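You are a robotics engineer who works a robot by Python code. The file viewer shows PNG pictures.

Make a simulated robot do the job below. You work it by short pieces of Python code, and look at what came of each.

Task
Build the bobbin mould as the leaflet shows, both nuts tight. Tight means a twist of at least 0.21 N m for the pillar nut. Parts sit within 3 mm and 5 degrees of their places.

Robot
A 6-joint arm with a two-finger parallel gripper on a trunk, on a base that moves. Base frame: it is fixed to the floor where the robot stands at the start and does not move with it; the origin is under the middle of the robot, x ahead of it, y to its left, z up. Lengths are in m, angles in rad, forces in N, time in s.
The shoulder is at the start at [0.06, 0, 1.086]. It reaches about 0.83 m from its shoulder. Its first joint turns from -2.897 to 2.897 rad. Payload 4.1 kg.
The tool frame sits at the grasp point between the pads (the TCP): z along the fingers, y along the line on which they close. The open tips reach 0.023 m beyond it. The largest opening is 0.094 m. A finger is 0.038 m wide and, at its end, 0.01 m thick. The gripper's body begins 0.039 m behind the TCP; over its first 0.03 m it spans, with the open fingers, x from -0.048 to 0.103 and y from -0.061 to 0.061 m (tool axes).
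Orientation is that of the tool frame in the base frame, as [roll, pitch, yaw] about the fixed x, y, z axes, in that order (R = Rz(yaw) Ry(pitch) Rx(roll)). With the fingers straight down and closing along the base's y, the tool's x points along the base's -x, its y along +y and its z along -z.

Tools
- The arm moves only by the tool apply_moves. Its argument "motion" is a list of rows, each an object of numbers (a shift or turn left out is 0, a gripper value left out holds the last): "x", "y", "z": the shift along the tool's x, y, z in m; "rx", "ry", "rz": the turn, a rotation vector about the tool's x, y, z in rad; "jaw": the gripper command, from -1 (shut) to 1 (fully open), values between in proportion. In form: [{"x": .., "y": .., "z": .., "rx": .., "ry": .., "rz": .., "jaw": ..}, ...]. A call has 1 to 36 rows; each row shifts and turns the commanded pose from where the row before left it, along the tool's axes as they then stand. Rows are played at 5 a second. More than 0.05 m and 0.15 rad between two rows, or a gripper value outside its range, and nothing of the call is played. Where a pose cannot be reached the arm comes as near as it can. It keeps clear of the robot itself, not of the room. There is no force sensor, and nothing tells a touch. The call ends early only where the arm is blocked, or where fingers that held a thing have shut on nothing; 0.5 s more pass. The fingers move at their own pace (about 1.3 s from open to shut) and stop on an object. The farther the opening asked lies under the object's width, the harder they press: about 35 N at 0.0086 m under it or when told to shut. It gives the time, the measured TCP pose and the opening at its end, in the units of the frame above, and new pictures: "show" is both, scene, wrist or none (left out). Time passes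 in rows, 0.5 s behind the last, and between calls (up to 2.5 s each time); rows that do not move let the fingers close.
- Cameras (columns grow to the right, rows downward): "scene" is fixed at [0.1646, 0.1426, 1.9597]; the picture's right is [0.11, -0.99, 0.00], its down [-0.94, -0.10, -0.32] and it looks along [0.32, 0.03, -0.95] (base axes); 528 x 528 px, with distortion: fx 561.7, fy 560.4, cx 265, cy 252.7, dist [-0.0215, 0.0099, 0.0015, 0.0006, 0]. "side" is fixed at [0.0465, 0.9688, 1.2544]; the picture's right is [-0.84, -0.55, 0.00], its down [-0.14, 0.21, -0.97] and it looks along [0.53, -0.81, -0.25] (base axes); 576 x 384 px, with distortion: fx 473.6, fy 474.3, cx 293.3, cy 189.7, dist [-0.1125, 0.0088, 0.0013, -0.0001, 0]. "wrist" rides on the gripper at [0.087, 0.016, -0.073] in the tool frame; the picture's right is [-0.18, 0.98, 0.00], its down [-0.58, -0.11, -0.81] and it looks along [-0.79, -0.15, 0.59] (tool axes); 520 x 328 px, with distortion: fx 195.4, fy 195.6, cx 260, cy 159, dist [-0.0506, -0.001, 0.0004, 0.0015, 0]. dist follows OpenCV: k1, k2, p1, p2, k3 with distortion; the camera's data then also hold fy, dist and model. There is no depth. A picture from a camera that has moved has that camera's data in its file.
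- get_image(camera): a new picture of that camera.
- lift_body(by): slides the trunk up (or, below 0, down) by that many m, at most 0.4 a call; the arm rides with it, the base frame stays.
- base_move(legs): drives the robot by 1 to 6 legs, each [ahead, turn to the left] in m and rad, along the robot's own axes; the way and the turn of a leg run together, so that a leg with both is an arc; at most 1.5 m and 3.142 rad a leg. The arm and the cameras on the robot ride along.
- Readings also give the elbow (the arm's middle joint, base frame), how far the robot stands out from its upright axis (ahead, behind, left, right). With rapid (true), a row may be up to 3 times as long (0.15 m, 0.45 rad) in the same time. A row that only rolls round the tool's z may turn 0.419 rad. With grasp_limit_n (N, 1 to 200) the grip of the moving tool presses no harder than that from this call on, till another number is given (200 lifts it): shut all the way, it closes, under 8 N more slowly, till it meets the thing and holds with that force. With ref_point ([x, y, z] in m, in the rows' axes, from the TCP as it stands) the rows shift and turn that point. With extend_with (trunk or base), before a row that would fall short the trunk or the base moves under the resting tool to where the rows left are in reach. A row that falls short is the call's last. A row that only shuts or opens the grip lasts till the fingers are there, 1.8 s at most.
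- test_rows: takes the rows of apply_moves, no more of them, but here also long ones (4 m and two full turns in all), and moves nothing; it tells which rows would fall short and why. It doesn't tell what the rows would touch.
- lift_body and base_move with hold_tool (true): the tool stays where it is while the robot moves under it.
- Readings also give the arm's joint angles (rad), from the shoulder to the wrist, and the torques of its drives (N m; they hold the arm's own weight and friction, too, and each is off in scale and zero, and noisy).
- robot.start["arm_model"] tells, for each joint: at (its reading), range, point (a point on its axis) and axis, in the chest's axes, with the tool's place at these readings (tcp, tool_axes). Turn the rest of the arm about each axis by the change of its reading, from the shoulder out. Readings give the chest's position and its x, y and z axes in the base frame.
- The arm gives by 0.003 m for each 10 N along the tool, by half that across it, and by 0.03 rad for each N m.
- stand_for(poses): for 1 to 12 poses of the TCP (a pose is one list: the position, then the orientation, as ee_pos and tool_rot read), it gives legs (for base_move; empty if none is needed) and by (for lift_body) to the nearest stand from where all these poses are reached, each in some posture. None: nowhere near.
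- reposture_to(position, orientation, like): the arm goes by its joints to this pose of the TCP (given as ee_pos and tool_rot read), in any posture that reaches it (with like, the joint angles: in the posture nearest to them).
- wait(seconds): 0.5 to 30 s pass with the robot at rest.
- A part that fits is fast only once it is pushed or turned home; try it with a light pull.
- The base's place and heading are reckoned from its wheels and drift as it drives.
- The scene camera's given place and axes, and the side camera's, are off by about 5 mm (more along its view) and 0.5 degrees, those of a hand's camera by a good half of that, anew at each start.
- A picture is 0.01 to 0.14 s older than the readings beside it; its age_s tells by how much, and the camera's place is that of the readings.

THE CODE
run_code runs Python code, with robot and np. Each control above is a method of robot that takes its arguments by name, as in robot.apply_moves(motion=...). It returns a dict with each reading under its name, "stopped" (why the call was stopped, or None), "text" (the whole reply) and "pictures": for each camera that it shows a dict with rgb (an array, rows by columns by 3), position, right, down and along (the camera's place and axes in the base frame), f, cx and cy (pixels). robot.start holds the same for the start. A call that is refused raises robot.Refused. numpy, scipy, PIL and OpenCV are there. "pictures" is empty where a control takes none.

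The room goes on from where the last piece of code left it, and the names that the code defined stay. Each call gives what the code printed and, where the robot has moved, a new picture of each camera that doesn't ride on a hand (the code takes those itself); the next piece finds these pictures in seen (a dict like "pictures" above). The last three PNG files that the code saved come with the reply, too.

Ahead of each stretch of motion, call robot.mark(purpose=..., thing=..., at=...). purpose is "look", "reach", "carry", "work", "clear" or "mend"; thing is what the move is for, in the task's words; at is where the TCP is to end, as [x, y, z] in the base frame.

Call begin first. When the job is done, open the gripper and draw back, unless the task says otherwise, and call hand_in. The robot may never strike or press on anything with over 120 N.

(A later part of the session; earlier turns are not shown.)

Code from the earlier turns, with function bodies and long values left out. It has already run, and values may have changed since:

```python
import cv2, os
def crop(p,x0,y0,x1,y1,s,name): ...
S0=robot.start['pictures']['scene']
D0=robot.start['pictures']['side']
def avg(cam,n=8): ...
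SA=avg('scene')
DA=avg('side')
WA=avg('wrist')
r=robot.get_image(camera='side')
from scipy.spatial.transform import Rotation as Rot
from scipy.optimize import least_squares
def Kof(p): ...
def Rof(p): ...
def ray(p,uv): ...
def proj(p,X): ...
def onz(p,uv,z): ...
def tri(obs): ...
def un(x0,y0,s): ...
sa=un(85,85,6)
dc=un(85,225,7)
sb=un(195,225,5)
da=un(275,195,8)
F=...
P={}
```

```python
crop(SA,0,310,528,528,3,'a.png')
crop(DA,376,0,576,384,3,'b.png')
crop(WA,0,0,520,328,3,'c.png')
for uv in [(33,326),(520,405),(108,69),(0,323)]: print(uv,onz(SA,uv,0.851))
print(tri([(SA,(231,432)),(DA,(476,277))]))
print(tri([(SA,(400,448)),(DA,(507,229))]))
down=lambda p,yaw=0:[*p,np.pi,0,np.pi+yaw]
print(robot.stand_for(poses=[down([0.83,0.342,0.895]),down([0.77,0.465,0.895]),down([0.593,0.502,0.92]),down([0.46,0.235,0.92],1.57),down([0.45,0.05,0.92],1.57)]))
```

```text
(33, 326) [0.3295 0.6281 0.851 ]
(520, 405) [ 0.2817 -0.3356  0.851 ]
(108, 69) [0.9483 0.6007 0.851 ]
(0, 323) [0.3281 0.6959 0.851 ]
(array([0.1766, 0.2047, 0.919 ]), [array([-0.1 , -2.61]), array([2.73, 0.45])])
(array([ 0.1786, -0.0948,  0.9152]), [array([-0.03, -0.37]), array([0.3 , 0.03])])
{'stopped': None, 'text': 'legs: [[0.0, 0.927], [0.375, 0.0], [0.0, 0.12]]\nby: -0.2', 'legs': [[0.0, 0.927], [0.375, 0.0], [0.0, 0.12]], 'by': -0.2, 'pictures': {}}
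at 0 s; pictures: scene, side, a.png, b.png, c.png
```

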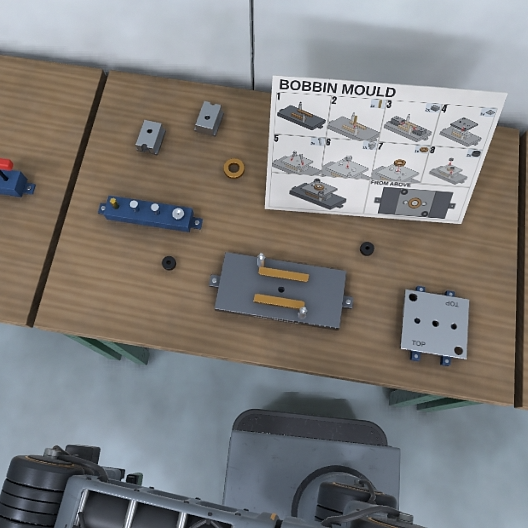

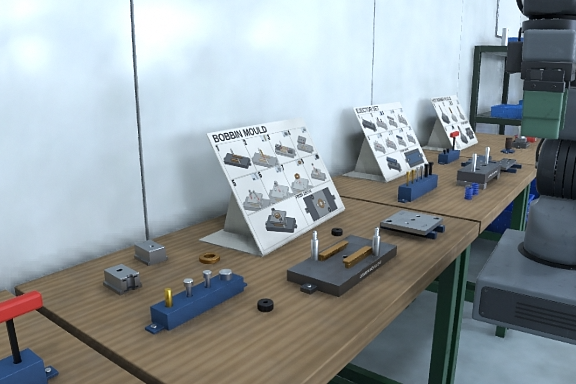

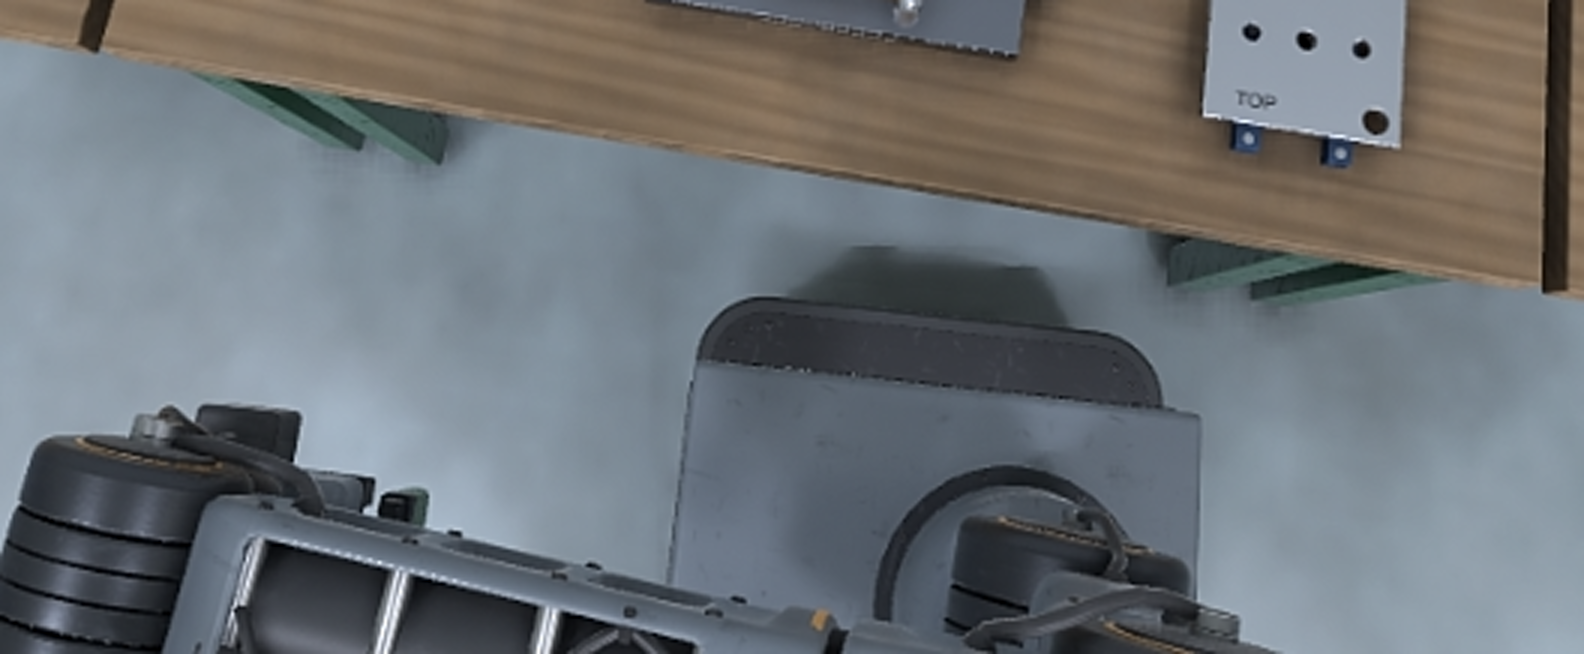

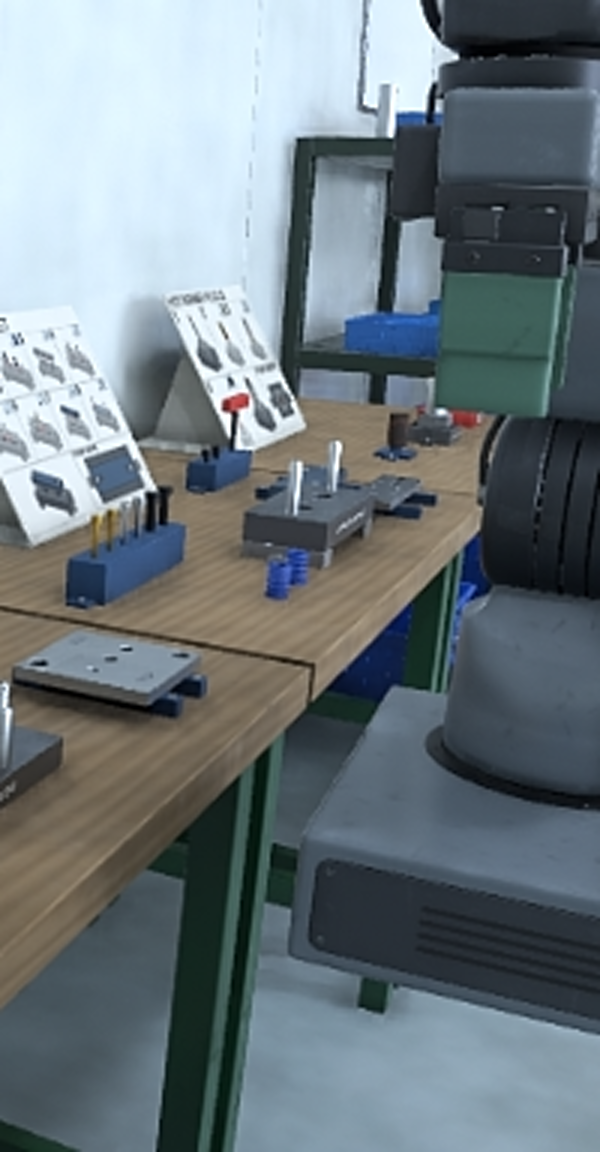

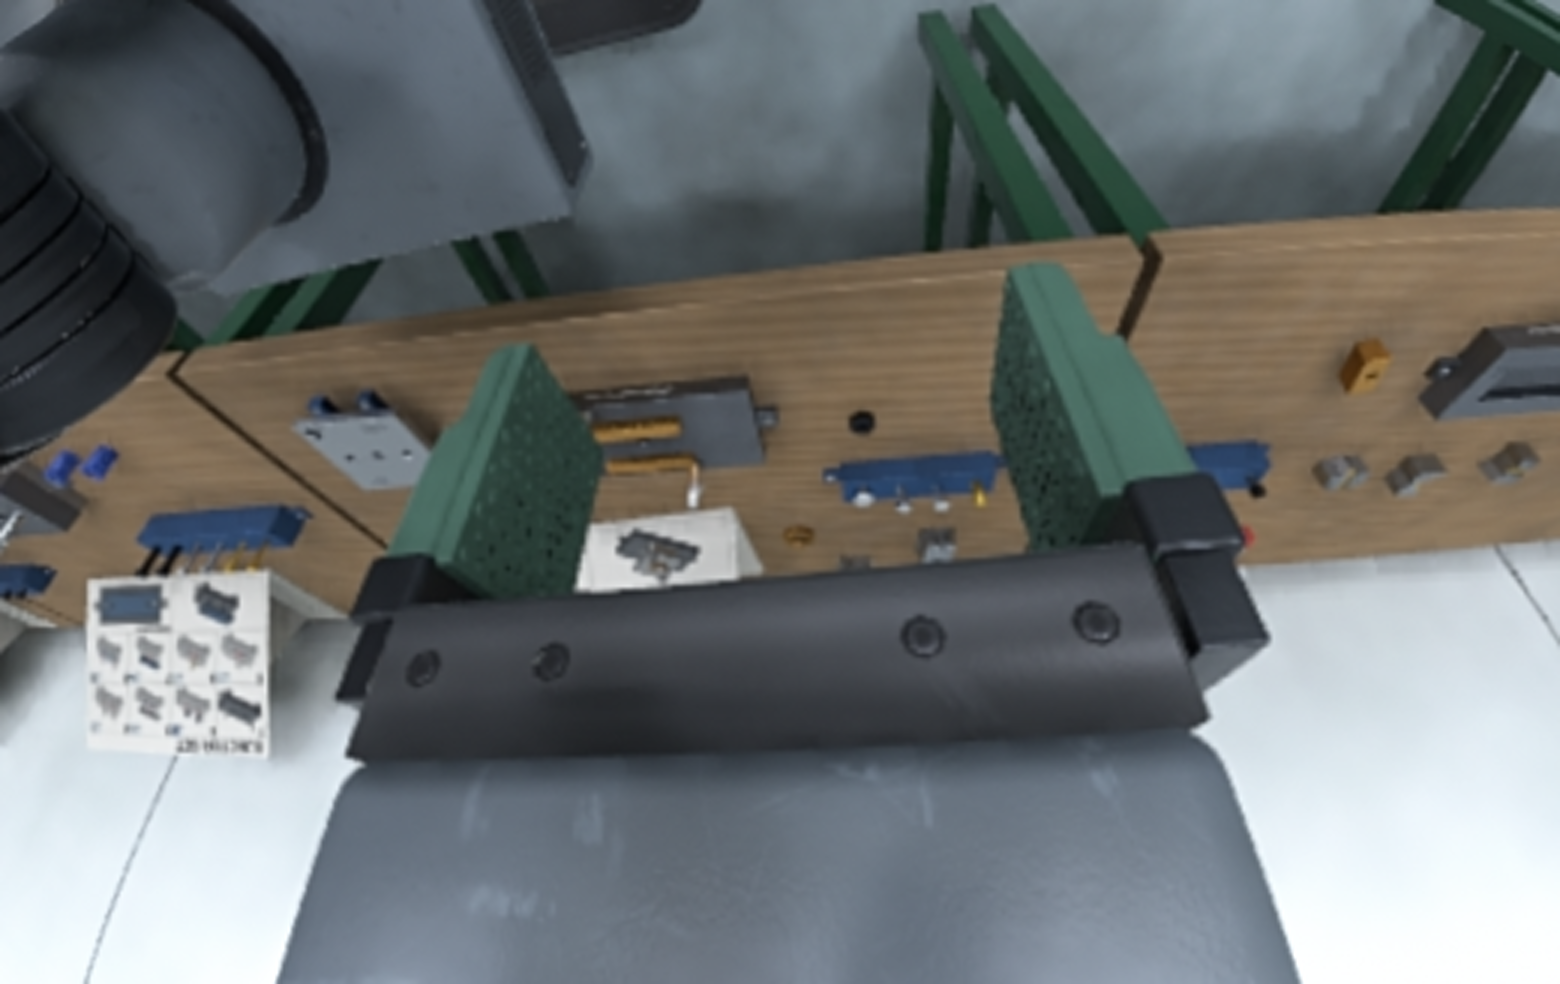

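```python
s3=un(0,310,3); d3=un(376,0,3); w3=un(0,0,3)
print('legs',onz(SA,s3(442,163),0),onz(SA,s3(447,120),0),onz(SA,s3(360,150),0),onz(SA,s3(1170,285),0),onz(SA,s3(1170,245),0),onz(SA,s3(1252,298),0))
def onplane(p,uv,ax,val):
    d=ray(p,uv); c=np.array(p['position']); return c+d*(val-c[ax])/d[ax]
print('platform bottom',onplane(DA,d3(290,955),1,0.205))
print('base front',onplane(SA,s3(900,309),0,0.255)); zb=onplane(SA,s3(900,309),0,0.255)[2]
print(onz(SA,s3(697,360),zb),onz(SA,s3(1162,405),zb))
st=robot.start
def pose(r): return np.array(r['ee_pos']),Rot.from_euler('xyz',r['tool_rot']).as_matrix()
p0,R0=pose(st)
WT=dict(WA); WT['position']=R0.T@(WA['position']-p0)
for k in('right','down','along'): WT[k]=R0.T@WA[k]
print({k:WT[k] for k in('position','right','down','along')})
for n,uv in dict(Ltip_in=(530,344),Ltip_out=(497,349),Lstep1=(465,420),Lstep2=(445,432),Lroot_out=(385,555),Lroot_in=(435,560),Rtip_in=(1008,268),Rtip_out=(1062,264),Rstep1=(1102,335),Rstep2=(1125,338),Rroot_out=(1197,473),Rroot_in=(1100,497)).items():
    print(n,onplane(WT,w3(*uv),0,0.019))
for n,uv in dict(f_tipA=(437,408),f_tipB=(547,417),stepA=(441,350),stepB=(552,356),rootA=(444,270),rootB=(562,275),carr=(447,238),carr2=(452,208),railA=(437,232),railA2=(440,186),railB=(585,238),bodyA=(440,178),bodyA2=(440,92),flange=(438,62),box=(394,128),box2=(394,216)).items():
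    print(n,R0.T@(onplane(DA,d3(*uv),1,0.3475+0.055)-p0))
for x in(0.02,0.024,0.028):
    print(x,[onplane(WT,w3(*uv),0,x) for uv in[(400,605),(1142,542),(346,757),(1208,717)]])
    print('   body',[onplane(WT,w3(*uv),0,x+.004) for uv in[(340,790),(1222,755),(278,983),(1300,983)]])
```

```text
legs [0.3695 0.5754 0.    ] [0.4189 0.5782 0.    ] [0.3736 0.6723 0.    ] [ 0.3251 -0.2633  0.    ] [ 0.3691 -0.2615  0.    ] [ 0.3209 -0.3556  0.    ]
platform bottom [0.1787 0.205  0.8427]
base front [0.255  0.0481 0.2122]
[0.1843 0.2435 0.2122] [ 0.1922 -0.2162  0.2122]
{'position': array([ 0.0876,  0.0161, -0.0739]), 'right': array([-0.1861,  0.9825,  0.0011]), 'down': array([-0.5809, -0.1091, -0.8066]), 'along': array([-0.7924, -0.1507,  0.5912])}
Ltip_in [ 0.019  -0.0496  0.0185]
Ltip_out [ 0.019  -0.0573  0.0188]
Lstep1 [ 0.019  -0.0577 -0.001 ]
Lstep2 [ 0.019  -0.0611 -0.0034]
Lroot_out [ 0.019  -0.0624 -0.0293]
Lroot_in [ 0.019  -0.0522 -0.0312]
Rtip_in [0.019  0.0448 0.0188]
Rtip_out [0.019  0.054  0.0177]
Rstep1 [ 0.019   0.0547 -0.0017]
Rstep2 [ 0.019   0.0578 -0.003 ]
Rroot_out [ 0.019   0.0581 -0.0294]
Rroot_in [ 0.019   0.0452 -0.0315]
f_tipA [-0.021   0.055   0.0267]
f_tipB [0.0172 0.055  0.0264]
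stepA [-0.0217  0.055   0.0053]
stepB [0.0165 0.055  0.0045]
rootA [-0.0233  0.055  -0.0238]
rootB [ 0.0168  0.055  -0.0241]
carr [-0.0233  0.055  -0.0353]
carr2 [-0.0225  0.055  -0.0461]
railA [-0.027   0.055  -0.0373]
railA2 [-0.0273  0.055  -0.0538]
railB [ 0.0231  0.055  -0.0373]
bodyA [-0.0275  0.055  -0.0566]
bodyA2 [-0.0299  0.0549 -0.087 ]
flange [-0.0313  0.0549 -0.0975]
box [-0.045   0.0549 -0.0742]
box2 [-0.0426  0.0549 -0.0426]
0.02 [array([ 0.02  , -0.0545, -0.039 ]), array([ 0.02  ,  0.0476, -0.039 ]), array([ 0.02  , -0.0539, -0.0603]), array([ 0.02  ,  0.0473, -0.0595])]
   body [array([ 0.024 , -0.0489, -0.0648]), array([ 0.024 ,  0.0455, -0.0638]), array([ 0.024 , -0.0487, -0.0836]), array([ 0.024 ,  0.0454, -0.0811])]
0.024 [array([ 0.024 , -0.0503, -0.0411]), array([ 0.024 ,  0.0457, -0.0411]), array([ 0.024 , -0.0498, -0.0611]), array([ 0.024 ,  0.0455, -0.0603])]
   body [array([ 0.028 , -0.0448, -0.0654]), array([ 0.028 ,  0.0436, -0.0644]), array([ 0.028 , -0.0447, -0.083 ]), array([ 0.028 ,  0.0436, -0.0807])]
0.028 [array([ 0.028 , -0.0461, -0.0432]), array([ 0.028 ,  0.0438, -0.0432]), array([ 0.028 , -0.0456, -0.0619]), array([ 0.028 ,  0.0436, -0.0612])]
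   body [array([ 0.032 , -0.0407, -0.0659]), array([ 0.032 ,  0.0418, -0.065 ]), array([ 0.032 , -0.0406, -0.0824]), array([ 0.032 ,  0.0417, -0.0802])]
at 0 s; pictures: none, as the robot has not moved
```

```python
AM=st['arm_model']
def fk(q,full=False):
    R=np.eye(3); t=np.zeros(3); pts=[];axs=[]
    for i in range(7):
        a=np.array(AM['axis'][i]); c=np.array(AM['point'][i])
        pts.append(R@c+t); axs.append(R@a)
        if np.linalg.norm(a)<.5: continue
        Ri=Rot.from_rotvec(a/np.linalg.norm(a)*(q[i]-AM['at'][i])).as_matrix()
        t=t+R@(c-Ri@c); R=R@Ri
    p=R@np.array(AM['tcp'])+t; Rt=R@np.array(AM['tool_axes']).T
    return (p,Rt,np.array(pts),np.array(axs)) if full else (p,Rt)
IDX=[0,1,3,4,5,6]
def ik(p,R,q0):
    q=np.array(q0,float)
    for it in range(100):
        pp,RR,pts,axs=fk(q,True)
        e=np.r_[p-pp,0.2*Rot.from_matrix(R@RR.T).as_rotvec()]
        if np.linalg.norm(e)<1e-6: break
        J=np.array([np.r_[np.cross(axs[i],pp-pts[i]),0.2*axs[i]] for i in IDX]).T
        d=np.linalg.solve(J.T@J+1e-6*np.eye(6),J.T@e); q[IDX]+=d*min(1,0.2/np.abs(d).max())
    return q,np.linalg.norm(e)
Rx=lambda a:Rot.from_rotvec([a,0,0]).as_matrix(); Ry=lambda a:Rot.from_rotvec([0,a,0]).as_matrix(); Rz=lambda a:Rot.from_rotvec([0,0,a]).as_matrix()
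RD=np.diag([-1.,1,-1])
def Rdown(yaw=0,pitch=0): return Rz(yaw)@Ry(-pitch)@RD   # pitch>0: fingers point away from camera side
def mkrows(poses,p,R):
    rows=[]
    for w in poses:
        d=R.T@(np.array(w[0])-p); rv=Rot.from_matrix(R.T@w[1]).as_rotvec()
        row=dict(x=float(d[0]),y=float(d[1]),z=float(d[2]),rx=float(rv[0]),ry=float(rv[1]),rz=float(rv[2]))
        if len(w)>2 and w[2] is not None: row['jaw']=float(w[2])
        rows.append(row); p=np.array(w[0]); R=w[1]
    return rows
def Rhor(yaw,al,camright=True):
    z=np.array([1,0,0.]); x=np.array([0,-1.,0]) if camright else np.array([0,1.,0]); y=np.cross(z,x)
    return Rz(yaw)@Ry(al)@np.array([x,y,z]).T
def simseq(seq,chest,q,p,R,hd=0):
    for w in seq:
        rv=Rot.from_matrix(R.T@w[1]).as_rotvec(); mx=0
        for s in np.linspace(0,1,21)[1:]:
            qn,e=ik(Rz(-hd)@(p+s*(np.array(w[0])-p)-chest),Rz(-hd)@R@Rot.from_rotvec(s*rv).as_matrix(),q); mx=max(mx,np.abs(qn-q).max()); q=qn
        p=np.array(w[0]);R=w[1]; print(np.round(p,3),np.round(q[IDX],2),'err %.4f step %.2f'%(e,mx))
    return q
TH=-0.055
off=np.array([0.095,0.38,0])
A=np.array
seq=[(A([0.593,0.502,0.92]),Rdown(TH)),(A([0.455,0.143,0.92]),Rdown(-1.2)),(A([0.77,0.465,0.895]),Rdown(-0.1)),(A([0.46,0.235,0.92]),Rdown(TH-1.57)),(A([0.82,0.342,0.90]),Rdown(-.17,0.33)),(A([0.45,0.05,1.0]),Rdown(TH-1.57,0.33)),
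 (A([0.33,-0.16,0.95]),Rhor(TH,0.1,True)),(A([0.365,-0.16,0.91]),Rhor(TH,0.1,True)),(A([0.40,0.146,0.96]),Rhor(TH,0.,True)),(A([0.40,0.146,0.909]),Rhor(TH,0.,True)),(A([0.36,0.148,0.909]),Rhor(TH,0.,True))]
simseq(seq,off+A([0,0,1.086]),A(st['joint angles']),p0+off,R0)
print(robot.test_rows(motion=mkrows([(w[0]-off,w[1]) for w in seq],p0,R0))['text'])
```

```text
[0.593 0.502 0.92 ] [-0.27  0.59  1.82 -0.    0.73  0.33] err 0.0000 step 0.07
[0.455 0.143 0.92 ] [ 0.67  0.43  2.11 -0.    0.6   0.53] err 0.0000 step 0.05
[0.77  0.465 0.895] [-0.14  1.15  0.85 -0.    1.14  0.24] err 0.0000 step 0.16
[0.46  0.235 0.92 ] [ 0.44  0.33  2.28 -0.    0.53  1.18] err 0.0000 step 0.15
[0.82  0.342 0.9  ] [ 0.05  1.1   0.96 -0.06  0.75  0.16] err 0.0000 step 0.12
[0.45 0.05 1.  ] [ 0.74  0.32  2.   -0.43  0.65  1.2 ] err 0.0000 step 0.13
[ 0.33 -0.16  0.95] [ 1.57  1.06  1.4  -4.73  1.46  2.25] err 0.0000 step 0.44
[ 0.365 -0.16   0.91 ] [ 1.51  1.16  1.34 -4.68  1.42  2.21] err 0.0000 step 0.01
[0.4   0.146 0.96 ] [ 1.27  0.71  2.53 -4.36  1.6   1.48] err 0.0000 step 0.08
[0.4   0.146 0.909] [ 1.27  0.92  2.43 -4.37  1.64  1.37] err 0.0000 step 0.01
[0.36  0.148 0.909] [ 1.44  0.93  2.46 -4.54  1.62  1.33] err 0.0000 step 0.01
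would fall short: row 7, 8, 9, 10, 11 (row 7: joint 4 at its end (1 is at the shoulder); short by 0.152 m and 1.78 rad; another posture of the arm reaches the last pose; with extend_with the robot looks for a place from which the rows are in reach)
at 0 s; pictures: scene, side
```

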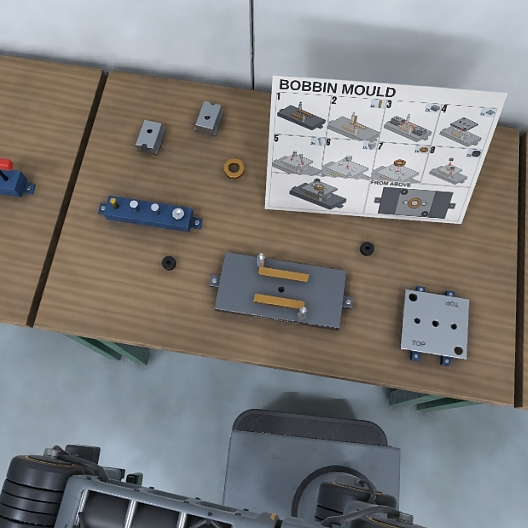

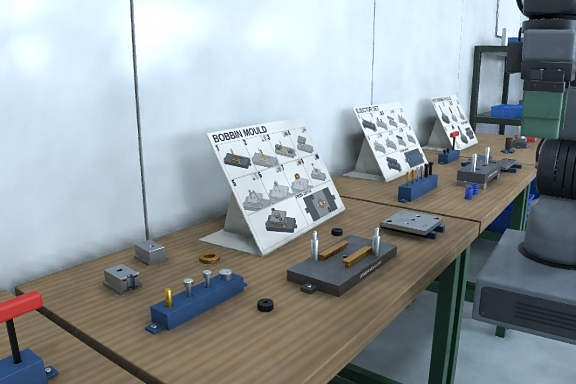

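```python
seq=[(A([0.45,0.09,0.98]),Rdown(TH-1.57,0.)),
 (A([0.37,-0.06,1.0]),Rhor(TH,0.8,False)),(A([0.33,-0.16,0.95]),Rhor(TH,0.1,False)),(A([0.365,-0.16,0.90]),Rhor(TH,0.2,False)),(A([0.40,0.146,0.96]),Rhor(TH,0.,False)),(A([0.40,0.146,0.909]),Rhor(TH,0.,False)),(A([0.36,0.148,0.909]),Rhor(TH,0.,False)),
 (A([0.38,0.148,0.99]),Rhor(TH,0.4,False)),(A([0.5,0.3,1.02]),Rhor(TH,1.2,False)),(A([0.59,0.459,0.92]),Rdown(TH-1.57))]
simseq(seq,off+A([0,0,1.086]),A(st['joint angles']),p0+off,R0)
print(robot.test_rows(motion=mkrows([(w[0]-off,w[1]) for w in seq],p0,R0))['text'])
# leaflet corners
for n,a,b in [('TL',(273,75.5),(206.5,132.5)),('TR',(507.5,93),(302.5,118.5)),('BR',(461.5,224),(345,208.5)),('BL',(264.5,208.5),(262.5,256.5))]:
    print(n,tri([(SA,a),(DA,b)]))
```

```text
[0.45 0.09 0.98] [ 0.78  0.37  1.97 -0.    0.8   0.85] err 0.0000 step 0.21
[ 0.37 -0.06  1.  ] [ 1.36  0.5   1.87  1.07  0.88 -0.5 ] err 0.0000 step 0.08
[ 0.33 -0.16  0.95] [ 1.57  1.06  1.4   1.55  1.46 -0.89] err 0.0000 step 0.04
[ 0.365 -0.16   0.9  ] [ 1.5   1.15  1.35  1.55  1.34 -0.91] err 0.0000 step 0.01
[0.4   0.146 0.96 ] [ 1.27  0.71  2.53  1.92  1.6  -1.66] err 0.0000 step 0.08
[0.4   0.146 0.909] [ 1.27  0.92  2.43  1.91  1.64 -1.77] err 0.0000 step 0.01
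[0.36  0.148 0.909] [ 1.44  0.93  2.46  1.75  1.62 -1.81] err 0.0000 step 0.01
[0.38  0.148 0.99 ] [ 1.3   0.27  2.64  1.79  1.11 -1.32] err 0.0000 step 0.04
[0.5  0.3  1.02] [ 0.27 -0.02  2.39  0.19  0.42  1.21] err 0.0000 step 0.27
[0.59  0.459 0.92 ] [-0.18  0.56  1.88 -0.    0.7   1.81] err 0.0000 step 0.06
would fall short: row 1, 8, 9, 10 (row 1: joint 3 at its end (1 is at the shoulder); short by 0.4 m and 0.908 rad; another posture of the arm reaches the last pose; with extend_with the robot looks for a place from which the rows are in reach)
TL (array([0.7814, 0.1966, 1.1133]), [array([-0.18, -0.36]), array([0.27, 0.15])])
TR (array([ 0.7939, -0.2227,  1.1071]), [array([0.26, 0.79]), array([-0.46, -0.2 ])])
BR (array([ 0.6439, -0.2233,  0.8533]), [array([-0.08, -0.29]), array([0.21, 0.07])])
BL (array([0.633 , 0.1952, 0.8514]), [array([0.05, 0.13]), array([-0.12, -0.05])])
at 0 s; pictures: scene, side
```

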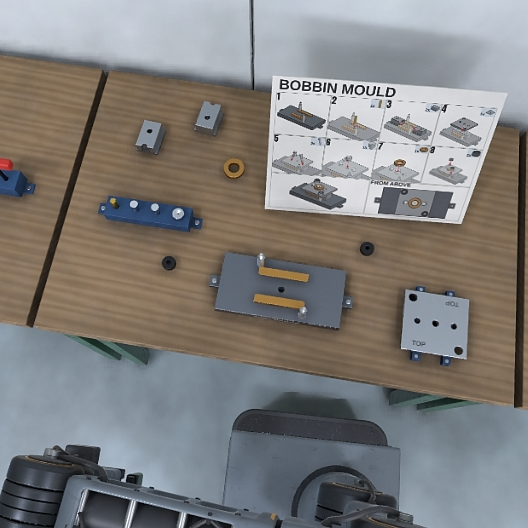

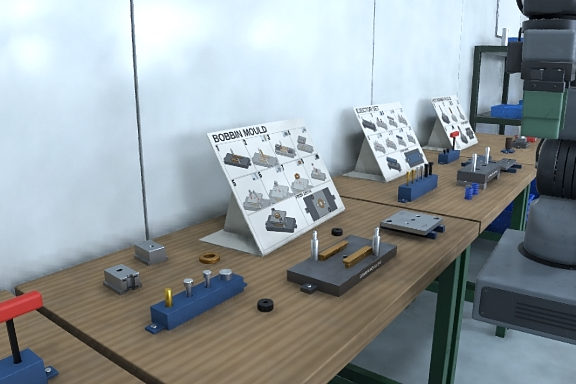

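```python
CMD=[p0.copy(),RD.copy()]; LAST=st; LOG=[]; VIEWS=[]
def jw(w): return float(np.clip(w/0.094*2-1,-1,1))
def plan(wps,v=0.25,w=0.6,blend=0.04,acc=0.5,start=None,vend=None):
    """wps: (p,R[,vmax of the leg that ends here]); corner-blended path, sampled at 5 Hz"""
    s0=start or CMD
    W=[(A(s0[0],float),s0[1],v)]+[(A(x[0],float),x[1],x[2] if len(x)>2 else v) for x in wps]
    def lerp(a,b,s): return (a[0]+s*(b[0]-a[0]),a[1]@Rot.from_rotvec(s*Rot.from_matrix(a[1].T@b[1]).as_rotvec()).as_matrix())
    def dist(a,b): return np.hypot(np.linalg.norm(a[0]-b[0]),0.1*Rot.from_matrix(a[1].T@b[1]).magnitude())+1e-9
    L=[dist(W[i],W[i+1]) for i in range(len(W)-1)]
    b=[0]+[min(blend,L[i]*.45,L[i+1]*.45) for i in range(len(L)-1)]+[0]
    D=[W[0][:2]];V=[W[1][2]]
    for i in range(len(L)):
        for s in np.linspace(b[i]/L[i],1-b[i+1]/L[i],40)[1:]: D.append(lerp(W[i],W[i+1],s)); V.append(W[i+1][2])
        if i+1<len(L):
            a=D[-1]; c=lerp(W[i+1],W[i+2],b[i+1]/L[i+1])
            for s in np.linspace(0,1,20)[1:]: D.append(lerp(lerp(a,W[i+1],s),lerp(W[i+1],c,s),s)); V.append((1-s)*W[i+1][2]+s*W[i+2][2])
    ds=A([dist(D[i],D[i+1]) for i in range(len(D)-1)])
    vm=A([min(V[i+1]*ds[i]/(np.linalg.norm(D[i][0]-D[i+1][0])+1e-12),w*ds[i]/(Rot.from_matrix(D[i][1].T@D[i+1][1]).magnitude()+1e-12)) for i in range(len(ds))])
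    u=np.r_[0,np.minimum(vm[1:],vm[:-1]),0]
    for i in range(len(ds)): u[i+1]=min(u[i+1],np.sqrt(u[i]**2+2*acc*ds[i]))
    for i in range(len(ds))[::-1]: u[i]=min(u[i],np.sqrt(u[i+1]**2+2*acc*ds[i]))
    T=np.r_[0,np.cumsum(2*ds/(u[1:]+u[:-1]))]; n=int(np.ceil(T[-1]/0.2)); out=[]
    for t in np.linspace(0,T[-1],n+1)[1:]:
        i=min(np.searchsorted(T,t)-1,len(ds)-1); out.append(lerp(D[i],D[i+1],(t-T[i])/(T[i+1]-T[i])))
    return out
def report(r):
    p,R=pose(r)
    print('t',r['t'],'pos',p,'meas-cmd mm',np.round((p-CMD[0])*1e3,1),'rot mrad',np.round(Rot.from_matrix(R@CMD[1].T).as_rotvec()*1e3,1),'open',r['opening'],'stopped',r['stopped'])
    print('  q',r['joint angles'],'tq',r['joint torques'],'chest',r['chest position'])
def play(poses,jaws=None,**kw):
    global LAST
    if jaws is None: jaws=[None]*len(poses)
    rows=mkrows([(a[0],a[1],j) for a,j in zip(poses,jaws)],*CMD)
    assert len(rows)<=36,len(rows)
    t=robot.test_rows(motion=rows)['text']
    if 'would fall short' in t and not kw.pop('force',False): raise Exception(t)
    kw.pop('force',None)
    r=robot.apply_moves(motion=rows,**kw)
    CMD[:]=[A(poses[-1][0],float).copy(),poses[-1][1].copy()]; LAST=r; LOG.append((CMD[0].copy(),CMD[1].copy(),{k:v for k,v in r.items() if k!='pictures'})); report(r)
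    if r['stopped']: print(r['text'])
    return r
def go(wps,jaw=None,jaw_at=0,v=0.22,w=0.65,blend=0.04,acc=0.4,**kw):
    ps=plan(wps,v,w,blend,acc)
    return play(ps,[None if (jaw is None or i<jaw_at*len(ps)) else jw(jaw) for i in range(len(ps))],**kw)
def grip(wd,**kw): return play([tuple(CMD)],[jw(wd)],**kw)
def look(n=10,s=3,name='w.png',box=(0,0,520,220)):
    p=avg('wrist',n); p['tp'],p['tR']=pose(LAST); p['open']=LAST['opening']; p['q']=LAST['joint angles']; VIEWS.append(p); print('view',len(VIEWS)-1)
    crop(p,*box,s,name); return p
robot.mark(purpose='reach',thing='core pin',at=[0.593,0.502,0.92])
r=go([([0.30,0.24,1.13],RD),([0.40,0.03,1.02],RD)],blend=0.1,jaw=0.045)
print(r['text'])
V0=look()
```

```text
t 3.5 pos [0.3995 0.0285 1.0181] meas-cmd mm [-0.5 -1.5 -1.9] rot mrad [0.6 2.  0.6] open 0.0453 stopped None
  q [-0.082, 0.094, 0.0, 2.204, 0.002, 0.843, 0.08] tq [-0.01, -9.02, 0.06, -5.64, -0.02, -0.02, 0.04] chest [-0.0004, -0.0003, 1.0859]
t: 3.5
ee_pos: [0.3995, 0.0285, 1.0181]
tool_rot: [3.141, -0.002, -3.141]
opening: 0.0453
joint angles: [-0.082, 0.094, 0.0, 2.204, 0.002, 0.843, 0.08]
joint torques: [-0.01, -9.02, 0.06, -5.64, -0.02, -0.02, 0.04]
elbow: [0.1245, 0.0047, 1.395]
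joints allow a turn about the tool's z of: [2.793, -2.967]
trunk travel left (down, up): [-0.516, 0.074]
robot x, y, heading: [-0.0027, -0.0022, 0.005]
stands out: [0.448, 0.255, 0.276, 0.268]
chest position: [-0.0004, -0.0003, 1.0859]
chest axes: [[1.0, 0.0, -0.0001], [0.0, 1.0, 0.0], [0.0001, 0.0, 1.0]]
view 0
at 3 s; pictures: scene, side, w.png
```

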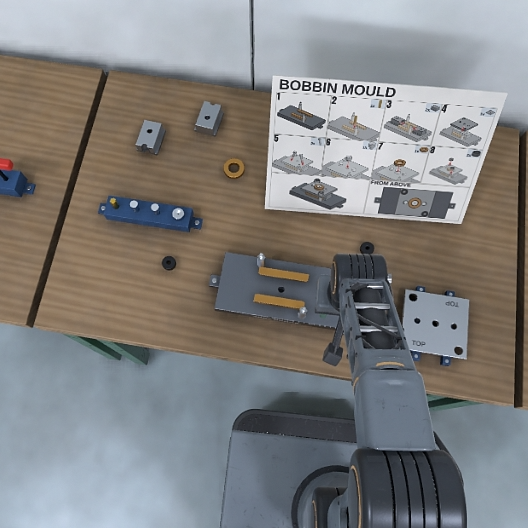

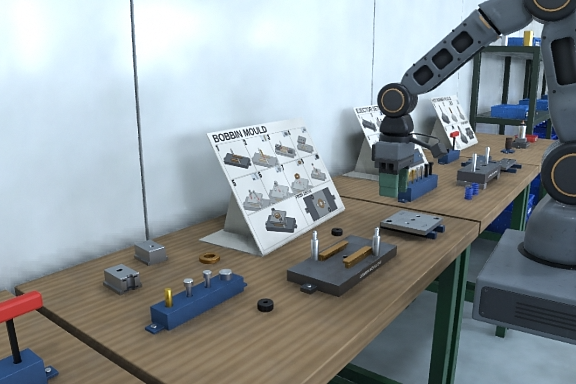

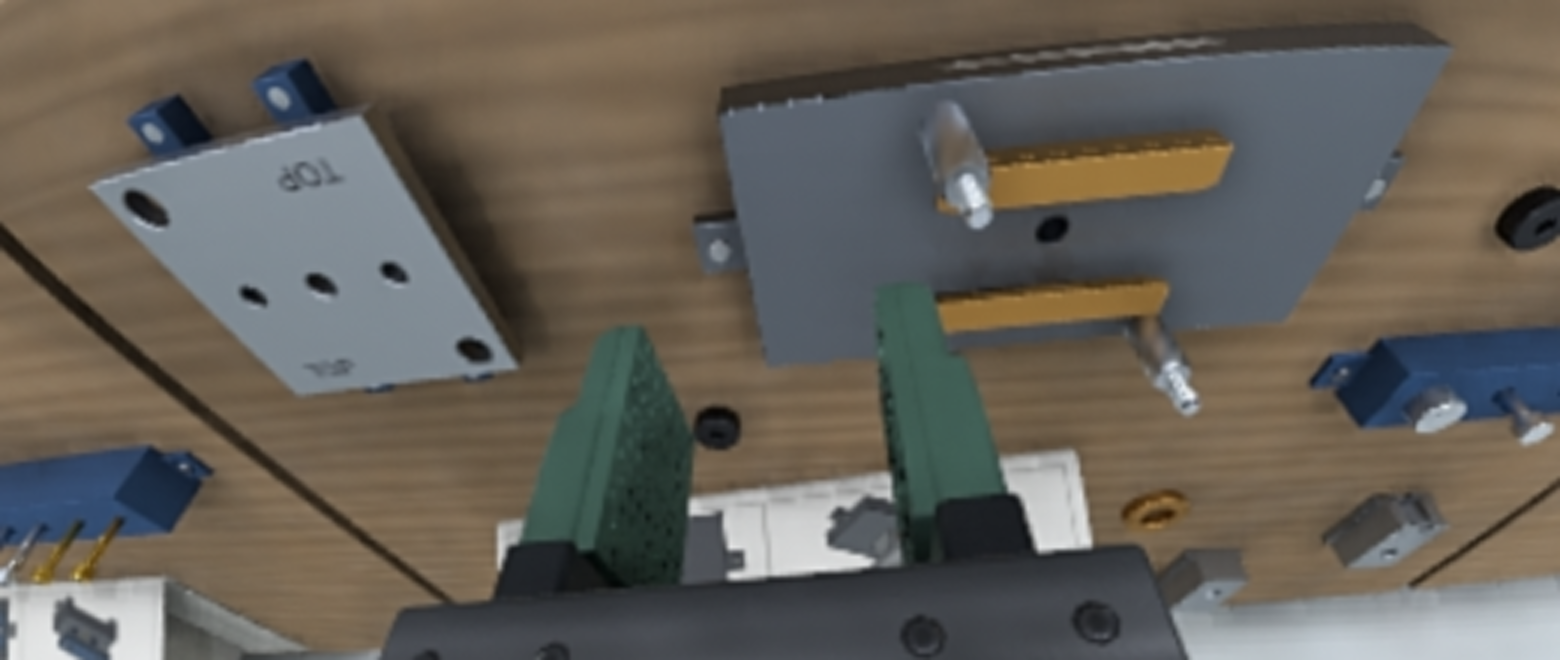

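```python
S1=avg('scene',3); D1=avg('side',3)
crop(D1,360,70,470,210,8,'a.png')
crop(V0,20,10,180,140,9,'b.png')
crop(V0,225,0,495,145,6,'c.png')
for k in ['pl1','pl2','pl3','pl4','ph1','ph2','pc','hole','pil1','pil2','b1','b2','b3','b4','nutB','ring','bush','ap2','slA','slB']:
    print(k,np.round((proj(V0,P[k])+.5)*3-.5))
print(onz(WA,w3(918,15),0),onz(WA,w3(940,12),0))
```

```text
pl1 [546. 360.]
pl2 [320. 386.]
pl3 [120. 177.]
pl4 [397. 103.]
ph1 [501. 342.]
ph2 [176. 197.]
pc [350. 275.]
hole [1086.  223.]
pil1 [1225.  400.]
pil2 [1027.  201.]
b1 [1312.  313.]
b2 [794. 359.]
b3 [756. 103.]
b4 [1482.   40.]
nutB [742. 431.]
ring [1180.  515.]
bush [1470.  414.]
ap2 [1565.  431.]
slA [1414.  552.]
slB [1233.  593.]
[0.3746 0.5437 0.    ] [0.3765 0.5832 0.    ]
at 3 s; pictures: a.png, b.png, c.png
```

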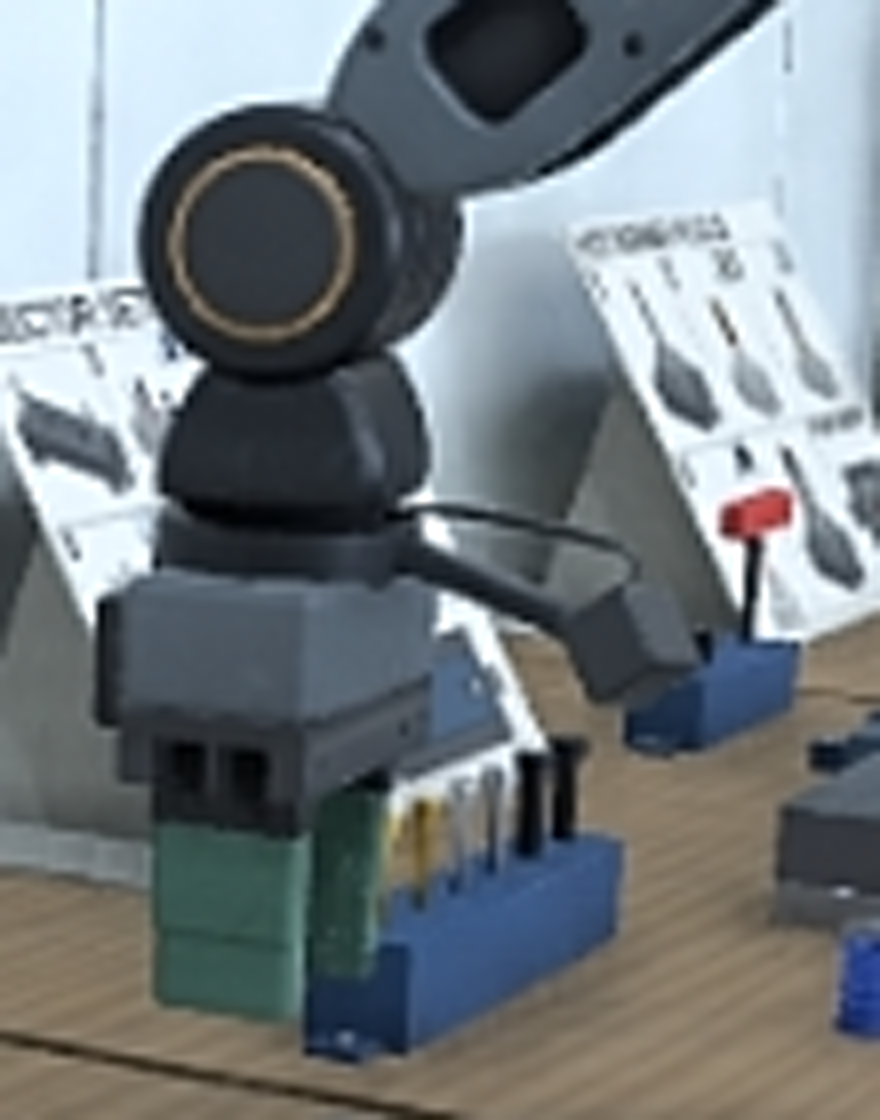

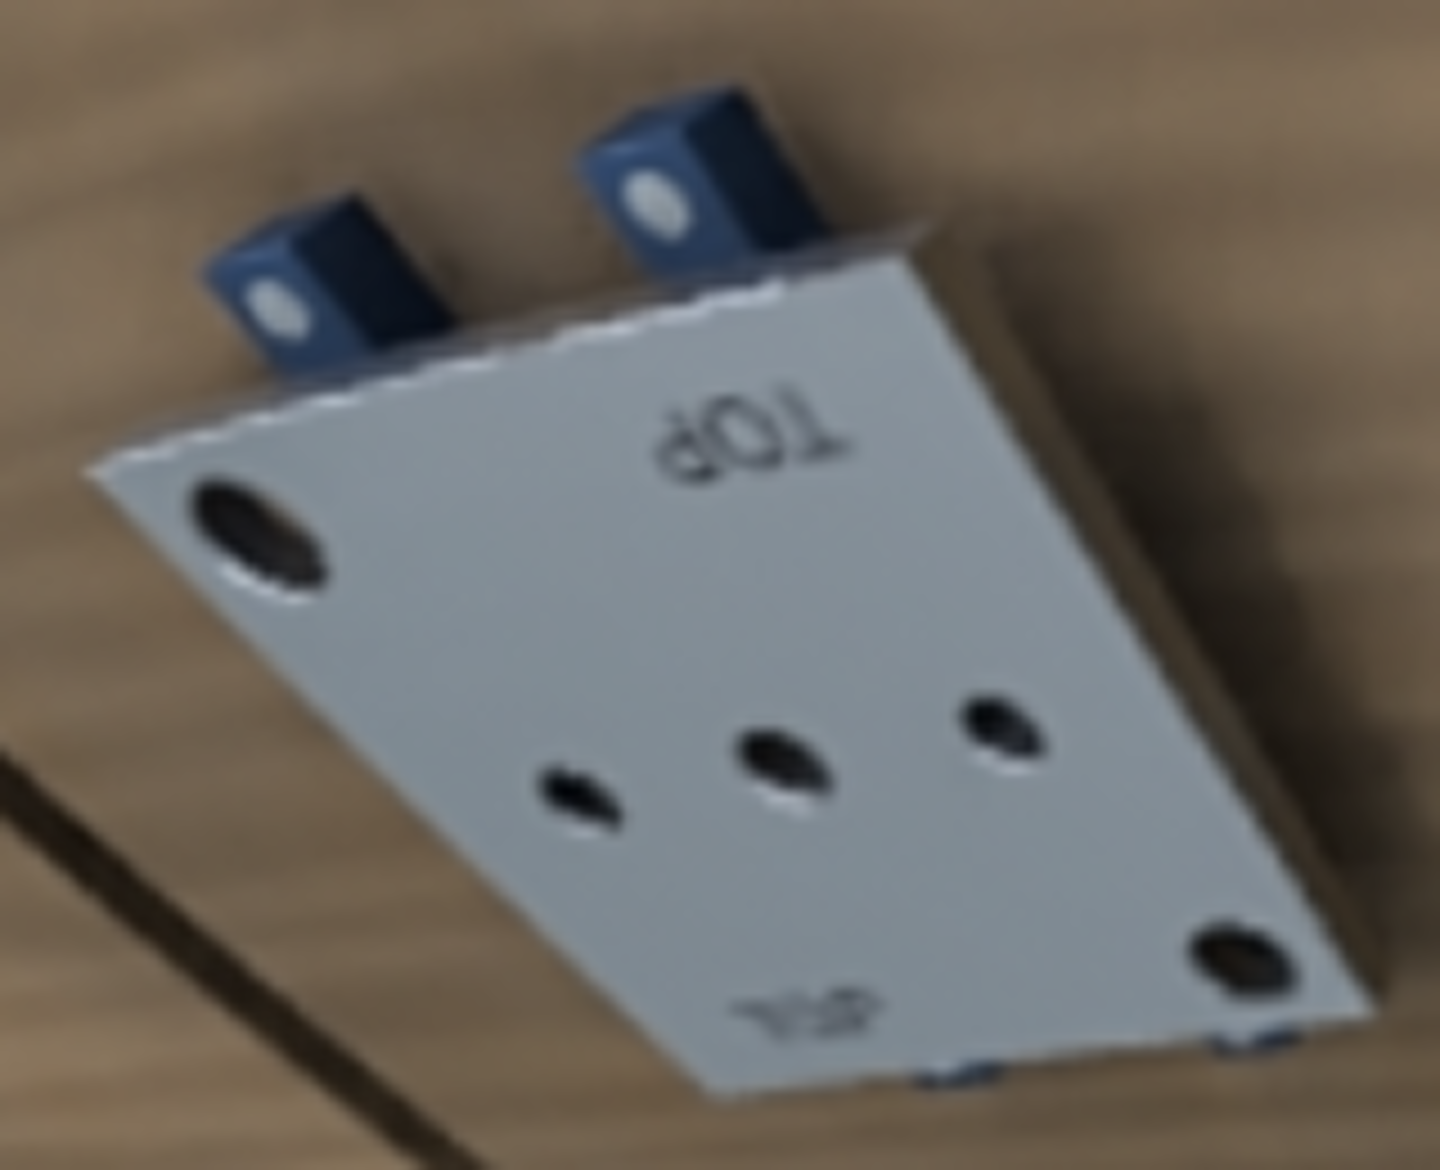

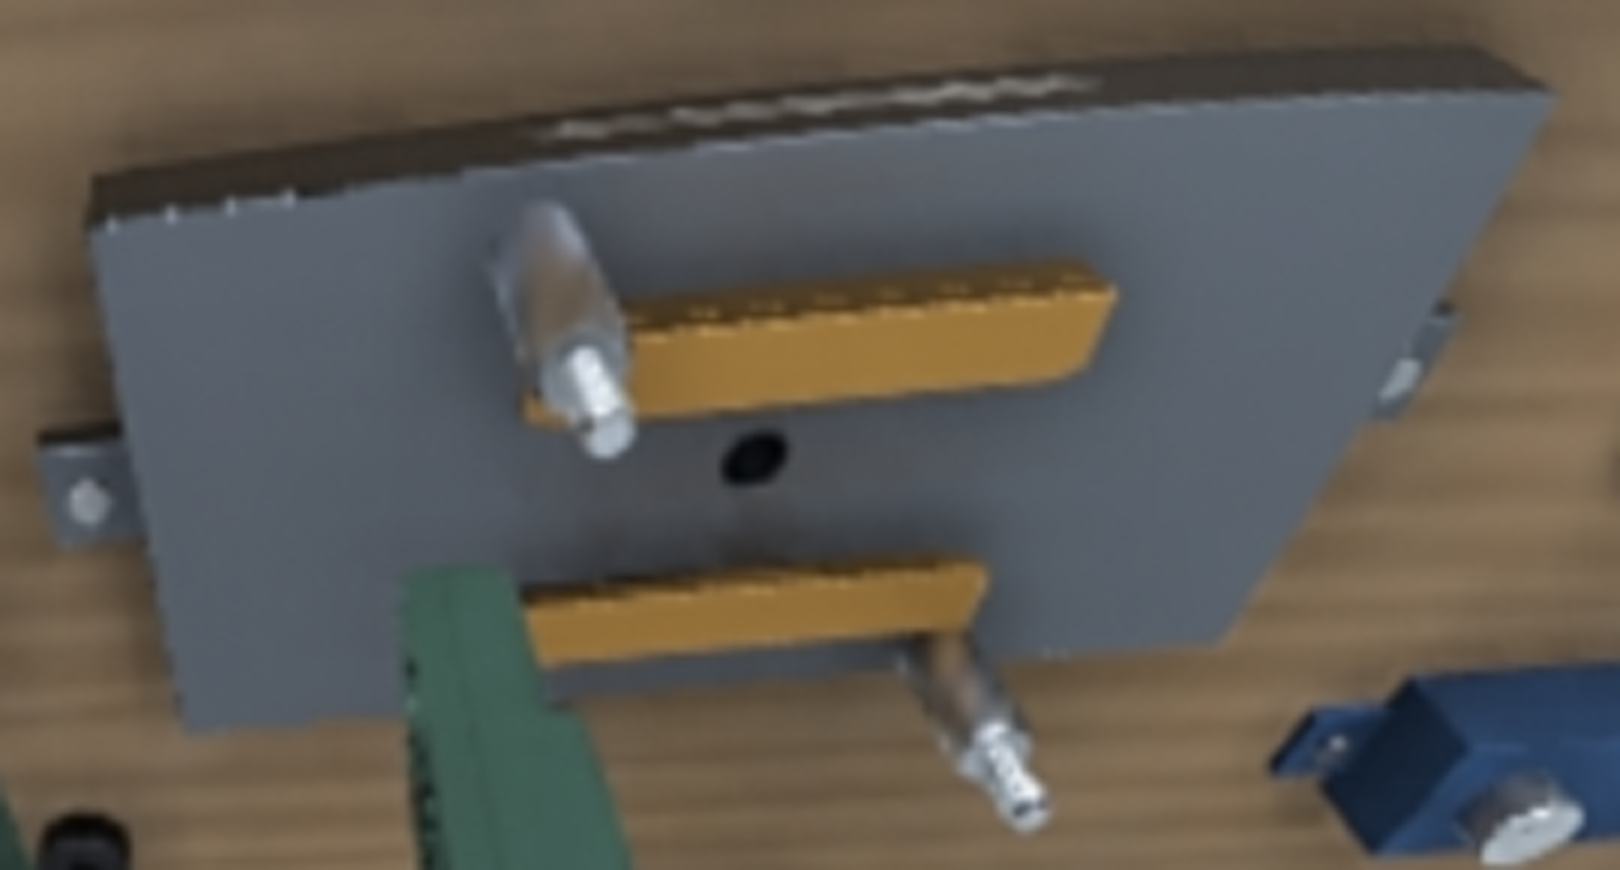

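```python
from scipy.sparse import lil_matrix
def tool_cam(p,tp,tR):
    c=dict(p); c['position']=tR.T@(p['position']-tp)
    for k in('right','down','along'): c[k]=tR.T@p[k]
    return c
c=tool_cam(V0,V0['tp'],V0['tR']); print({k:c[k] for k in('position','right','down','along')})
WA['tp'],WA['tR']=p0,R0
def setpose(p,c,R):
    q=dict(p); q['position']=c; q['right'],q['down'],q['along']=R.T; return q
CT0=A([0.0876,0.0161,-0.0739]); RT0=Rof(WT)
OBS=[]  # (view key, point name, uv, sigma)
for k,(a,b) in F.items(): OBS+= [('scene',k,a,.4),('side',k,b,.4)]
vb=un(20,10,9); vc=un(225,0,6)
for k,uv in dict(pl3=vb(82,470),pl4=vb(903,254),pl1=vb(1380,1015),pl2=vb(712,1101),ph2=vb(258,540),pa2=vb(581,800),pc=vb(783,767),pa1=vb(1003,731),ph1=vb(1243,962),
  b3=vc(86,228),b4=vc(1556,90),b1=vc(1222,641),b2=vc(186,732),hole=vc(754,458),pil2=vc(608,435),pil1=vc(1029,812),bscrL=vc(1402,380),bush=vc(1532,833),nutB=w3(717,432),ring=w3(1158,513),ap2=w3(1535,433),slA=w3(1390,552),slB=w3(1215,594)).items():
    OBS.append((0,k,uv,.4))
for k,uv in dict(nutA=w3(862,424),core=w3(980,501),ap1=w3(942,506),ap2=w3(904,508),bush=w3(863,500),ring=w3(798,537),pil1=w3(693,505),b4=w3(750,389),b1=w3(763,463),pl3=w3(293,424),pl4=w3(390,411),pl2=w3(368,490),pc=w3(378,455)).items():
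    OBS.append(('WA',k,uv,.6))
d8=un(360,70,8)
# points known in the tool frame: (view key, tool pose key, xyz, uv, sigma)
TOBS=[('T',None,[0.0187,-0.047,0.0227],w3(530,344),.7),('T',None,[0.0187,-0.057,0.0227],w3(494,348),1),('T',None,[0.0187,0.047,0.0227],w3(1006,268),.7),('T',None,[0.0187,0.057,0.0227],w3(1064,262),1),
('T',None,[0.0187,-0.0226,0.0227],w3(641,325),.7),('T',None,[0.0187,0.0226,0.0227],w3(877,288),.7),('T',None,[0.0187,-0.0326,0.0227],w3(599,331),1),('T',None,[0.0187,0.0326,0.0227],w3(931,281),1),
('side','WA',[-0.019,0.057,0.023],d3(437,408),.6),('side','WA',[0.019,0.057,0.023],d3(547,417),.6),
('side',0,[-0.019,0.0326,0.023],d8(156,1003),.6),('side',0,[0.019,0.0326,0.023],d8(292,1020),.6)]
STAND0={'WA',0}
def vw(k): return WA if k=='WA' else VIEWS[k]
def BA(moved=False,verbose=True):
    global CAL
    names=sorted({o[1] for o in OBS}); keys=sorted({o[0] for o in OBS if o[0] not in('scene','side')}|{o[1] for o in TOBS if o[1] is not None},key=str)
    n0=21+6*len(keys)
    def unpack(x):
        cams={}; tps={}
        Rs=Rz(x[20]); ts=A([x[18],x[19],0])
        for i,(k,p) in enumerate((('scene',SA),('side',DA))):
            cams[k]=setpose(p,Rs@(p['position']+x[6*i:6*i+3])+ts,Rs@Rot.from_rotvec(x[6*i+3:6*i+6]).as_matrix()@Rof(p))
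        ct=CT0+x[12:15]; Rt=Rot.from_rotvec(x[15:18]).as_matrix()@RT0; cams['T']=setpose(WA,ct,Rt)
        for i,k in enumerate(keys):
            v=vw(k); tp=v['tp']+x[21+6*i:24+6*i]; tR=Rot.from_rotvec(x[24+6*i:27+6*i]).as_matrix()@v['tR']
            if k in STAND0: tp=Rs@tp+ts; tR=Rs@tR
            tps[k]=(tp,tR); cams[k]=setpose(v,tp+tR@ct,tR@Rt)
        return cams,tps,x[n0:].reshape(-1,3)
    sig=np.r_[[.006]*3,[.008]*3,[.006]*3,[.008]*3,[.003]*3,[.005]*3,[.03,.03,.05] if moved else [1e-5]*3,([.0003]*3+[.0015]*3)*len(keys)]
    G={}
    for o in OBS: G.setdefault(o[0],[]).append(o)
    G={k:(A([names.index(o[1]) for o in v]),A([o[2] for o in v]),A([o[3] for o in v])) for k,v in G.items()}
    def res(x):
        cams,tps,X=unpack(x); out=[x[:n0]/sig]
        for k,(ii,uv,s) in G.items(): out.append(((proj(cams[k],X[ii])-uv)/s[:,None]).ravel())
        for k,tk,xyz,uv,s in TOBS:
            out.append((proj(cams[k],A(xyz) if tk is None else tps[tk][0]+tps[tk][1]@A(xyz))-uv)/s)
        return np.concatenate(out)
    x0=np.r_[np.zeros(n0),np.concatenate([P[n] for n in names])]
    s=least_squares(res,x0,loss='soft_l1',f_scale=2,x_scale=1e-3)
    cams,tps,X=unpack(s.x); cov=np.linalg.inv(s.jac.T@s.jac); sd=np.sqrt(np.diag(cov))
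    for n,xx in zip(names,X): P[n]=xx
    CAL=cams
    print('cost',s.cost,len(s.fun)-len(x0)); print('scene',s.x[:6],'\nside',s.x[6:12],'\nwrist',s.x[12:18],'+-',sd[12:18],'\nstand',s.x[18:21])
    if verbose:
        for i,n in enumerate(names):
            if verbose is True or n in verbose: print(n,P[n],np.round(sd[n0+3*i:n0+3*i+3]*1e3,1))
    for o in OBS:
        e=proj(cams[o[0]],P[o[1]])-o[2]
        if np.abs(e).max()>2.5*o[3]: print('outlier',o[0],o[1],e)
BA()
print('legs',onz(CAL['scene'],s3(442,163),0),onz(CAL['WA'],w3(918,15),0),'edge',onz(CAL['scene'],(33,326),.851),onz(CAL['scene'],(520,405),.851))
```

```text
{'position': array([ 0.0882,  0.0175, -0.0738]), 'right': array([-0.183 ,  0.9831, -0.0013]), 'down': array([-0.5822, -0.1095, -0.8056]), 'along': array([-0.7921, -0.1467,  0.5923])}
cost 48.770329086971245 134
scene [ 0.0093 -0.0017  0.003  -0.0082  0.0059 -0.0056] 
side [-0.0009 -0.0047  0.0029  0.0002  0.0035 -0.0007] 
wrist [ 0.0002  0.0015  0.004  -0.0043 -0.0035 -0.0025] +- [0.0004 0.0004 0.0005 0.0027 0.0028 0.002 ] 
stand [-0. -0. -0.]
ap1 [0.5959 0.4467 0.9064] [1.6 1.2 1.9]
ap2 [0.5939 0.4025 0.9055] [1.4 1.1 1.7]
b1 [0.5243 0.2513 0.8705] [1.1 1.  1.3]
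b2 [0.5081 0.0037 0.8726] [1.1 0.8 1.3]
b3 [0.3915 0.0101 0.8717] [0.8 0.7 1.3]
b4 [0.4054 0.2581 0.8701] [0.9 1.  1. ]
bscrL [0.4653 0.2676 0.8604] [1.1 1.  1.3]
bush [0.5911 0.3569 0.8899] [1.3 1.1 1.6]
core [0.5985 0.4901 0.9066] [1.7 1.3 2. ]
hold_c1 [0.621  0.5119 0.8767] [1.8 1.4 2.1]
hold_c2 [0.5783 0.513  0.8766] [1.7 1.4 2. ]
hold_c2b [0.5778 0.5147 0.8488] [1.8 1.4 2.1]
hole [0.4575 0.1306 0.8715] [0.9 0.8 1.2]
hscrL [0.6005 0.5255 0.8548] [1.8 1.4 2.2]
nutA [0.4937 0.3657 0.8596] [1.3 1.2 1.6]
nutB [ 0.5684 -0.0394  0.8592] [1.3 1.1 1.5]
pa1 [ 0.4223 -0.1409  0.8756] [1.  1.3 1.6]
pa2 [ 0.4181 -0.2134  0.8753] [1.  1.5 1.6]
pc [ 0.4201 -0.1772  0.8755] [1.  1.4 1.5]
ph1 [ 0.4685 -0.1323  0.875 ] [1.1 1.2 1.5]
ph2 [ 0.3716 -0.2225  0.8751] [0.9 1.5 1.6]
pil1 [0.506  0.1759 0.9314] [1.  0.8 1.1]
pil2 [0.409  0.0856 0.9324] [0.7 0.6 1. ]
pl1 [ 0.4844 -0.1174  0.8735] [1.2 1.2 1.5]
pl2 [ 0.4751 -0.2435  0.877 ] [1.2 1.6 1.6]
pl3 [ 0.357  -0.238   0.8753] [0.9 1.5 1.6]
pl4 [ 0.3647 -0.1121  0.8716] [0.8 1.1 1.5]
ring [0.7241 0.2591 0.8558] [1.6 1.1 1.9]
slA [0.782  0.4514 0.8786] [2.  1.3 2.3]
slA_c1 [0.809  0.4677 0.8765] [2.2 1.4 2.5]
slA_c2 [0.8048 0.4284 0.8777] [2.2 1.4 2.4]
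slA_c3 [0.7416 0.4361 0.8778] [2.  1.3 2.3]
slA_c4 [0.7454 0.4759 0.8768] [2.2 1.4 2.4]
slB [0.8278 0.3307 0.8798] [2.  1.3 2.2]
slB_c1 [0.872  0.3425 0.8772] [2.2 1.4 2.4]
slB_c2 [0.8646 0.3036 0.8781] [2.2 1.4 2.4]
slB_c3 [0.8035 0.3146 0.8772] [2.  1.3 2.2]
slB_c4 [0.8098 0.3543 0.8773] [2.1 1.3 2.3]
outlier WA pl4 [1.5055 0.2252]
legs [0.3694 0.5561 0.    ] [0.3774 0.5513 0.    ] edge [0.3346 0.6156 0.851 ] [ 0.2823 -0.3498  0.851 ]
at 3 s; pictures: none, as the robot has not moved
```

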